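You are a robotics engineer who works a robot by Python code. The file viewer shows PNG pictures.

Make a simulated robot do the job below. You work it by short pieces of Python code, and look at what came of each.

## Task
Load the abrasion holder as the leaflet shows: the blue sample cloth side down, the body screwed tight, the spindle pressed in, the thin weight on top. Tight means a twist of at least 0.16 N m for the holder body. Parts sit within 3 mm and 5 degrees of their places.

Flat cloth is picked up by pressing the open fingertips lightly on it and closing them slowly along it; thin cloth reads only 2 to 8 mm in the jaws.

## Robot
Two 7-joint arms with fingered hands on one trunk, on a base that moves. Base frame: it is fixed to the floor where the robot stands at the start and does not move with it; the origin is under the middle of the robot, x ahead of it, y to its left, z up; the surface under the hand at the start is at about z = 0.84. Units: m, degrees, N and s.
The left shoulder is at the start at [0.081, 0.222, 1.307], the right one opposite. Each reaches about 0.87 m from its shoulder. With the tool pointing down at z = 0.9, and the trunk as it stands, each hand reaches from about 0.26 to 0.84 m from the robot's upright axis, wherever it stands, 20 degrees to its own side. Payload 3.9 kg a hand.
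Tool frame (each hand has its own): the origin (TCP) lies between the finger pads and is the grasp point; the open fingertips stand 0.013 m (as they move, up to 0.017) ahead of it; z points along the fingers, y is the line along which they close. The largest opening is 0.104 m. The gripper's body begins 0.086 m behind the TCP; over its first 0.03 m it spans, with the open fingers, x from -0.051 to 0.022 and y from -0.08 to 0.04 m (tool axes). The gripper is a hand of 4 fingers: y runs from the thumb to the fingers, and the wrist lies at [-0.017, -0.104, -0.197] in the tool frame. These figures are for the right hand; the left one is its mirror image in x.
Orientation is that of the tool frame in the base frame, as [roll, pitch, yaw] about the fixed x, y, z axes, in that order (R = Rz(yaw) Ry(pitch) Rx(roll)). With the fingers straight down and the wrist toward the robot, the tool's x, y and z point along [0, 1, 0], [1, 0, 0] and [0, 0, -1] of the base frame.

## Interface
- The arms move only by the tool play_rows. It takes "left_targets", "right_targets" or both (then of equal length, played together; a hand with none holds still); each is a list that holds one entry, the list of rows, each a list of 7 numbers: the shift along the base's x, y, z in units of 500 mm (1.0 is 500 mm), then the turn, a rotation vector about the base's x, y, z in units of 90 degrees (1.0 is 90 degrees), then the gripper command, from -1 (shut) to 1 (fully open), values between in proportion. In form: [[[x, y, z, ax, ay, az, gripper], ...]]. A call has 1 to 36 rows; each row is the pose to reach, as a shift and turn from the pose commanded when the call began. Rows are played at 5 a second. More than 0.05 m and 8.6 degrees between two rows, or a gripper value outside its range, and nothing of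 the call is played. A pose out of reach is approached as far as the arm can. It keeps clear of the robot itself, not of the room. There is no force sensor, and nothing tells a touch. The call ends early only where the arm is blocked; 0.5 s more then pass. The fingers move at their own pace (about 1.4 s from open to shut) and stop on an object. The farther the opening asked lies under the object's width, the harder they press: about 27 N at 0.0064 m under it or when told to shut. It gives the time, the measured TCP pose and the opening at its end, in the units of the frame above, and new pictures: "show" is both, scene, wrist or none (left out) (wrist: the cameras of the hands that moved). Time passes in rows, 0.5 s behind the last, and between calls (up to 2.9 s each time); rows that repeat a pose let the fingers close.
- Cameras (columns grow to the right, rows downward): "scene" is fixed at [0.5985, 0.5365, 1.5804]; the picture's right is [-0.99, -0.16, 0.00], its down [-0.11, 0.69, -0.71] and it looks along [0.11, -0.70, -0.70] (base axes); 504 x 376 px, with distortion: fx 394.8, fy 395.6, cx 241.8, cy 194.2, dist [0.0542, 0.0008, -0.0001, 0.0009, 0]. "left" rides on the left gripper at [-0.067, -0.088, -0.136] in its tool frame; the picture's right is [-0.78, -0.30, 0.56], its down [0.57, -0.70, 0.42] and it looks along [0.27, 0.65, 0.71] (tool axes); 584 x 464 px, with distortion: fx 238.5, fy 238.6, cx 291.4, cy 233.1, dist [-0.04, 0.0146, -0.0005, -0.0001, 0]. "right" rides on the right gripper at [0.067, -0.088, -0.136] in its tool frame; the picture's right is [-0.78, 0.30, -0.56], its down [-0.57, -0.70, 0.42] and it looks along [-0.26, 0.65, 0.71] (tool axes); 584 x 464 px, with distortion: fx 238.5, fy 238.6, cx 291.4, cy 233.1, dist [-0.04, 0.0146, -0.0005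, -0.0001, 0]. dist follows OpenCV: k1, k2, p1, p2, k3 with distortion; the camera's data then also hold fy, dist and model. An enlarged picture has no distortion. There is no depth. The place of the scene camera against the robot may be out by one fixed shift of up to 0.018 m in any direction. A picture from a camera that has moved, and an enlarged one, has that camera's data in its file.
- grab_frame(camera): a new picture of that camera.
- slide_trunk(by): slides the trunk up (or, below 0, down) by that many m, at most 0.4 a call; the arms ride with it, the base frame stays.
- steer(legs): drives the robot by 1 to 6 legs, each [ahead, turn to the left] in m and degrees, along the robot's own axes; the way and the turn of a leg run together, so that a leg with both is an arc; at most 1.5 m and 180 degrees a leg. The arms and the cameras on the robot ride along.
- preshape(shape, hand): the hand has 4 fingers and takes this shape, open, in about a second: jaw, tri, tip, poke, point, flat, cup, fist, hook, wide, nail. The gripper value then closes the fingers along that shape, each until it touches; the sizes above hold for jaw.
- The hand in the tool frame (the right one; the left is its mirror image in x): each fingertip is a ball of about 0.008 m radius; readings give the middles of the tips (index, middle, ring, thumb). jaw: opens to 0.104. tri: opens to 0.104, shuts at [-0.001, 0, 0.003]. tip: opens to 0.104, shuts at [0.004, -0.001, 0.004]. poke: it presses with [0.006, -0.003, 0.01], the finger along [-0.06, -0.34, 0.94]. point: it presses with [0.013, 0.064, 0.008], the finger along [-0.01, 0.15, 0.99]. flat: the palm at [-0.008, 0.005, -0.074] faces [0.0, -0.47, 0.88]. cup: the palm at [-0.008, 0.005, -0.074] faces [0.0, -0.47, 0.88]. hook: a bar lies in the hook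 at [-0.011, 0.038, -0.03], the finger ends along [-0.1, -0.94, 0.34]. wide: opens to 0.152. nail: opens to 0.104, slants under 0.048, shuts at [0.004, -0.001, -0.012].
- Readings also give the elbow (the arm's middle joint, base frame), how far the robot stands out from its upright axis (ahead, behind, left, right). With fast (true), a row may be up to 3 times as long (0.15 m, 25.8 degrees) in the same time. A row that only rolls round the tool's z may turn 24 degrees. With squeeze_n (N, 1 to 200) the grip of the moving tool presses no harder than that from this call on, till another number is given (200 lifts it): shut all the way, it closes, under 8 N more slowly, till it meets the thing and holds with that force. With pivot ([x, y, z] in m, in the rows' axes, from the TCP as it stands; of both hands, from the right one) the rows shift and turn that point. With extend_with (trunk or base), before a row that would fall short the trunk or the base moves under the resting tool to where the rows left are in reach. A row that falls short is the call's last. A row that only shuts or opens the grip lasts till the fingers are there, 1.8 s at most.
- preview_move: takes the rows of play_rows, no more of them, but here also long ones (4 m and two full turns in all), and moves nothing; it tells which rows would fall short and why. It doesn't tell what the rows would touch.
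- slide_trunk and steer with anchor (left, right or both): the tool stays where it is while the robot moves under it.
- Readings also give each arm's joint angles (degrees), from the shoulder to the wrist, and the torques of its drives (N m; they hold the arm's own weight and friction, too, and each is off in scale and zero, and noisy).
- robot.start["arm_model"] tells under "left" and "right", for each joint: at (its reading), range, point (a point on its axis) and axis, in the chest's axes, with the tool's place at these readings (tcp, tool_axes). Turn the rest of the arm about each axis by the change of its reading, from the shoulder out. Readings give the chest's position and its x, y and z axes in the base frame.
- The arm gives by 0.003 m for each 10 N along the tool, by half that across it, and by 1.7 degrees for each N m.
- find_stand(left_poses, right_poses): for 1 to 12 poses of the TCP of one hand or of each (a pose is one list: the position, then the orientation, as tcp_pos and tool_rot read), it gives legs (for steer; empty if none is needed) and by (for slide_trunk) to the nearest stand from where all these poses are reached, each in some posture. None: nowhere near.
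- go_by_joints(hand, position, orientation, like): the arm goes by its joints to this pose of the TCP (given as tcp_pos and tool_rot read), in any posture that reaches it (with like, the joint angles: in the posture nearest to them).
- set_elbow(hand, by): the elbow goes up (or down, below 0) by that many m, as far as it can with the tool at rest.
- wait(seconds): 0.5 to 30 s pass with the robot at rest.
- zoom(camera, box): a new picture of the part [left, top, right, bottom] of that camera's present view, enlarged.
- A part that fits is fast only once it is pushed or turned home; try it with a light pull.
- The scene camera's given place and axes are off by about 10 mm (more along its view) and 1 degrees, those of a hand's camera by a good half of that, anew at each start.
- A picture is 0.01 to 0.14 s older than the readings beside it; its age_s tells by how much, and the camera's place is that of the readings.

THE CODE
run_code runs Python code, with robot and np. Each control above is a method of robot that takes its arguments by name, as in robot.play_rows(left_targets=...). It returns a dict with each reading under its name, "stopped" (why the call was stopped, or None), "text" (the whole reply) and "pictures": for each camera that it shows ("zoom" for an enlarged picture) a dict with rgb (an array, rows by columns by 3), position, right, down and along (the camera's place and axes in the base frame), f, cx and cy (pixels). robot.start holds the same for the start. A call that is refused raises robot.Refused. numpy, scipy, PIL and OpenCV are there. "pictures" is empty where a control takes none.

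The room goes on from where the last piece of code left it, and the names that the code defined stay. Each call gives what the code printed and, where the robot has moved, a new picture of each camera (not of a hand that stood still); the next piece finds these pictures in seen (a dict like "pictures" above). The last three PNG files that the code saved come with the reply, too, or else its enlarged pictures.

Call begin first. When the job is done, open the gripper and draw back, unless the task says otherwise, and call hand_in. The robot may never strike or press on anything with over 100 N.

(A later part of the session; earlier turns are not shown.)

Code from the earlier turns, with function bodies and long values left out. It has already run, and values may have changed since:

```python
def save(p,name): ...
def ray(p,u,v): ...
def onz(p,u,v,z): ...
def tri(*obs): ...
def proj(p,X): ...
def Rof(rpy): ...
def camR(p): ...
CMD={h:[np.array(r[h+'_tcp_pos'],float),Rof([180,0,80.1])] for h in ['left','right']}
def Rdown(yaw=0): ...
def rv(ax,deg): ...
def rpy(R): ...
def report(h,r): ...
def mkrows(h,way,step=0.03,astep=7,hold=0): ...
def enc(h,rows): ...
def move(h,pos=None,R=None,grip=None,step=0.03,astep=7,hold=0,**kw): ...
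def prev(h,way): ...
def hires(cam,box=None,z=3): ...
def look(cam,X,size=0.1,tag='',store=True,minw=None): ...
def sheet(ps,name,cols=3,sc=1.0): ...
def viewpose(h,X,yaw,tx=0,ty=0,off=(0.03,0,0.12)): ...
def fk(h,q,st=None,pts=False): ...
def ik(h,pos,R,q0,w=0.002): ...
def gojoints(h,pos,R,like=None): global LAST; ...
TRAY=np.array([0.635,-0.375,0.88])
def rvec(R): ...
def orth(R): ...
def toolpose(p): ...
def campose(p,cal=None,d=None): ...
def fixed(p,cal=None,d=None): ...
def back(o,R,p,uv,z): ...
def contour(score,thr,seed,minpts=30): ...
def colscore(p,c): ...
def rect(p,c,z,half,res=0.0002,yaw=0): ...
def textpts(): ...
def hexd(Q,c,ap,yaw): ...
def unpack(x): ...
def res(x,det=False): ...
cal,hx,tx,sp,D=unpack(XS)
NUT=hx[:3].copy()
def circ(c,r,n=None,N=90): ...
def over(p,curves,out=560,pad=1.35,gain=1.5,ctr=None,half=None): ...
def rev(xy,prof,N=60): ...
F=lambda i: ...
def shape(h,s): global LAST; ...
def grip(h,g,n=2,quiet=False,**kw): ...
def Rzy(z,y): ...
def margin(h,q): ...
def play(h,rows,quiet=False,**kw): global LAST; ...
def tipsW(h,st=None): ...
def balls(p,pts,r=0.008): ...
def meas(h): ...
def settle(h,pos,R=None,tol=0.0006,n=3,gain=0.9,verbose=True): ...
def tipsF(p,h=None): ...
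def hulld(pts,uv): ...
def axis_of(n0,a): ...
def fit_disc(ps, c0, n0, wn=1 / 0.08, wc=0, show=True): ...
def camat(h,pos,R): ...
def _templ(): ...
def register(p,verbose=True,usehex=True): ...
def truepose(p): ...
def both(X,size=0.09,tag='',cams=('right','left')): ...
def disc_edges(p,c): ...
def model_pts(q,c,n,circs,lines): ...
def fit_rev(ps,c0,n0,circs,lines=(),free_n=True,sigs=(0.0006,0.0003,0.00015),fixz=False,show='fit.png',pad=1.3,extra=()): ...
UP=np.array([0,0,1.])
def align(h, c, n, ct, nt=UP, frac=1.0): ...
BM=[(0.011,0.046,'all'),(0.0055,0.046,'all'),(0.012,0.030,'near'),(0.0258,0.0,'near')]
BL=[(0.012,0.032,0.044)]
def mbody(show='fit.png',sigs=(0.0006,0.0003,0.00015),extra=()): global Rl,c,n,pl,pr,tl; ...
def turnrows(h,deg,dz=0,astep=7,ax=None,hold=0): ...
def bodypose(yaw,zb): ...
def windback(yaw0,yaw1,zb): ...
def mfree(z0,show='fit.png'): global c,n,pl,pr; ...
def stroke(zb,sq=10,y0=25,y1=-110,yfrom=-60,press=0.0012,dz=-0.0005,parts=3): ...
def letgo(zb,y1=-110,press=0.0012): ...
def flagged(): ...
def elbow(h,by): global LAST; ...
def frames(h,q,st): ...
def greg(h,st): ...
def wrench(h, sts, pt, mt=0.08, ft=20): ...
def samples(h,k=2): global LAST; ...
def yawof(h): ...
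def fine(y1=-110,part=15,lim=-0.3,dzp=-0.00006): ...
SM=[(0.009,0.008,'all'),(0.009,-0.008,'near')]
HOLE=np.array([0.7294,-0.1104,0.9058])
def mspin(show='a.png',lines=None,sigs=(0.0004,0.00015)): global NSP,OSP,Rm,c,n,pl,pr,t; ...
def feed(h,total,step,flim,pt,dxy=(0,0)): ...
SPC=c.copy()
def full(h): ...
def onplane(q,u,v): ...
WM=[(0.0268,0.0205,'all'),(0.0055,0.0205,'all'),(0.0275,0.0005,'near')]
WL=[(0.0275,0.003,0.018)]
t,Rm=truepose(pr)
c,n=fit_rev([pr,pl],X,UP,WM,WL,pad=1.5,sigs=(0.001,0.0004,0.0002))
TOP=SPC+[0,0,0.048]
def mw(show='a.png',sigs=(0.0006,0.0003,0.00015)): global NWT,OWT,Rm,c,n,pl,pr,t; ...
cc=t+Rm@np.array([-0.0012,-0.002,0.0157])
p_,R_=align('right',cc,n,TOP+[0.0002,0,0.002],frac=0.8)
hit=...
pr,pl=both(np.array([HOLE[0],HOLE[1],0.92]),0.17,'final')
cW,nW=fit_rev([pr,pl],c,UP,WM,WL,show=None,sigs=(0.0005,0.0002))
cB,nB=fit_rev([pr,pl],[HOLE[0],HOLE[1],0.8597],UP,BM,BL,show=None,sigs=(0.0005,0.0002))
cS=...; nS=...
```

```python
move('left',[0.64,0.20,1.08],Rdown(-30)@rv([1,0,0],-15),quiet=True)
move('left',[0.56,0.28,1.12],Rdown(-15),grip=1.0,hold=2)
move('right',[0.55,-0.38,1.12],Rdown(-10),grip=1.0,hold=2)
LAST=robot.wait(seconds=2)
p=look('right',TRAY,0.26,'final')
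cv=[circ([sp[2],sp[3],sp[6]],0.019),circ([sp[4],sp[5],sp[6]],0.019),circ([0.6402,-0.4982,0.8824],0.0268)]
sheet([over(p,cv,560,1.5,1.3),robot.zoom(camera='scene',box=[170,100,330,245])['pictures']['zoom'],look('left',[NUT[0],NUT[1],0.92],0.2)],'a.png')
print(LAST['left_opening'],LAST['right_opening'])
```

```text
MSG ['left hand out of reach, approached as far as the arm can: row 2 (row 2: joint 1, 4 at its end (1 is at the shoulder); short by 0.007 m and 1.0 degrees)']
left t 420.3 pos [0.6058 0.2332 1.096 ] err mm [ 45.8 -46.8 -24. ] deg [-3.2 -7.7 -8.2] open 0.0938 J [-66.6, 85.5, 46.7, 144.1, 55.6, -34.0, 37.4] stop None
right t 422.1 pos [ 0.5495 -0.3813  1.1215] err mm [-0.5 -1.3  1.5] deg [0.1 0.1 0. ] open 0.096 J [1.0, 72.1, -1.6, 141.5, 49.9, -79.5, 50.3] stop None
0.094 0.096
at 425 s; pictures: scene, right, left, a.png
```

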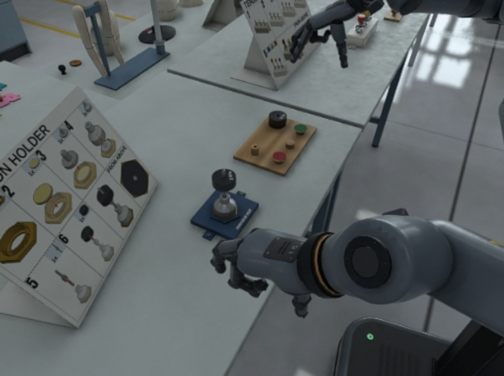

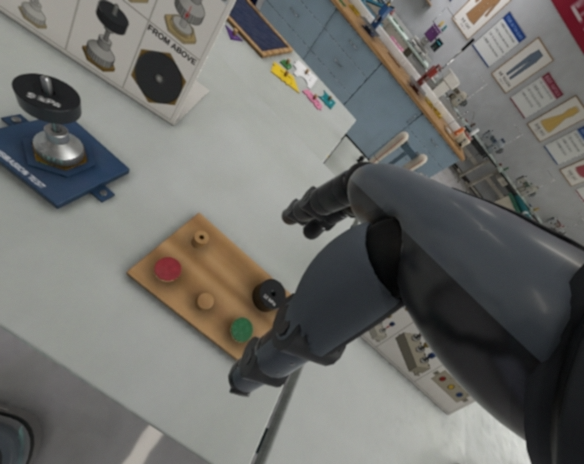

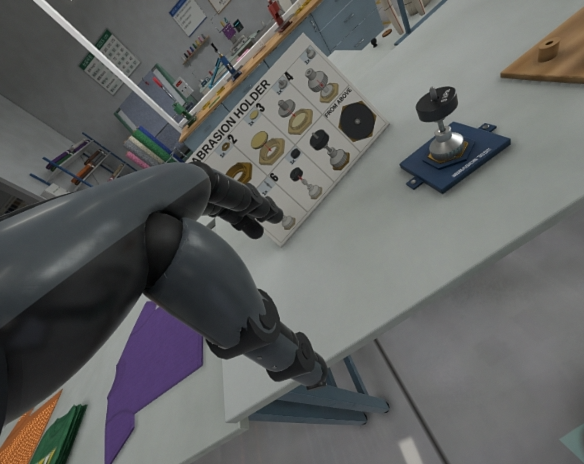

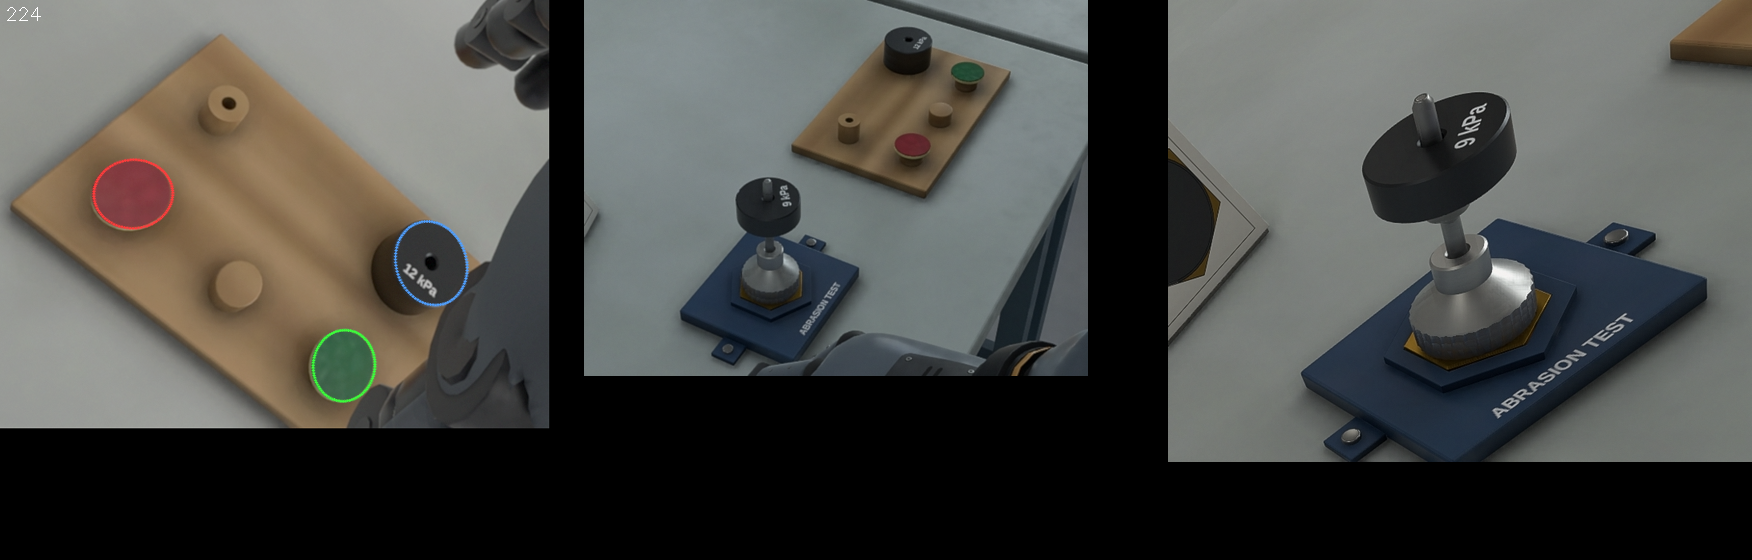

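```python
CMD['left']=[np.array(LAST['left_tcp_pos']),Rof(LAST['left_tool_rot'])]
move('left',CMD['left'][0]+[0.06,0.03,0.0],hold=2)
print(LAST['left_joint torques'])
sheet([robot.zoom(camera='scene',box=[170,100,330,245])['pictures']['zoom']],'a.png')
```

```text
left t 427.9 pos [0.6671 0.2623 1.0967] err mm [ 1.  -0.7  0.9] deg [0. 0. 0.] open 0.094 J [-52.0, 92.1, 36.7, 131.4, 67.1, -32.8, 28.5] stop None
[5.21, 8.28, 8.47, -0.65, -1.01, 0.85, 0.26]
at 428 s; pictures: scene, left, a.png
```

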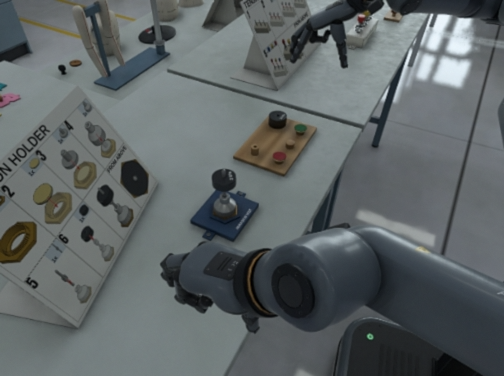

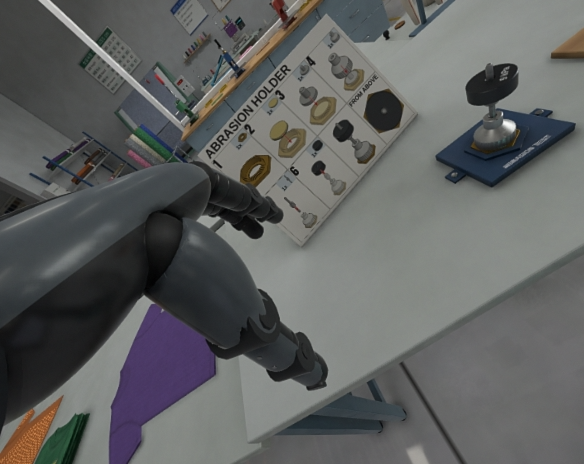

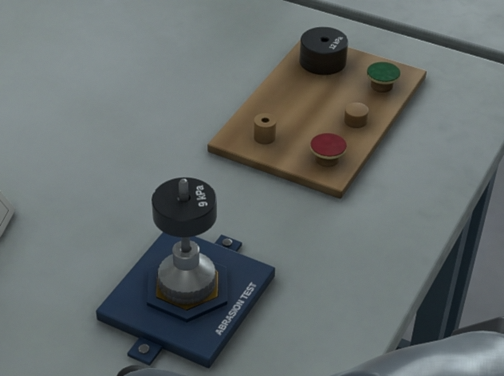

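Request:
hand_in()

```text
Handed in.
```

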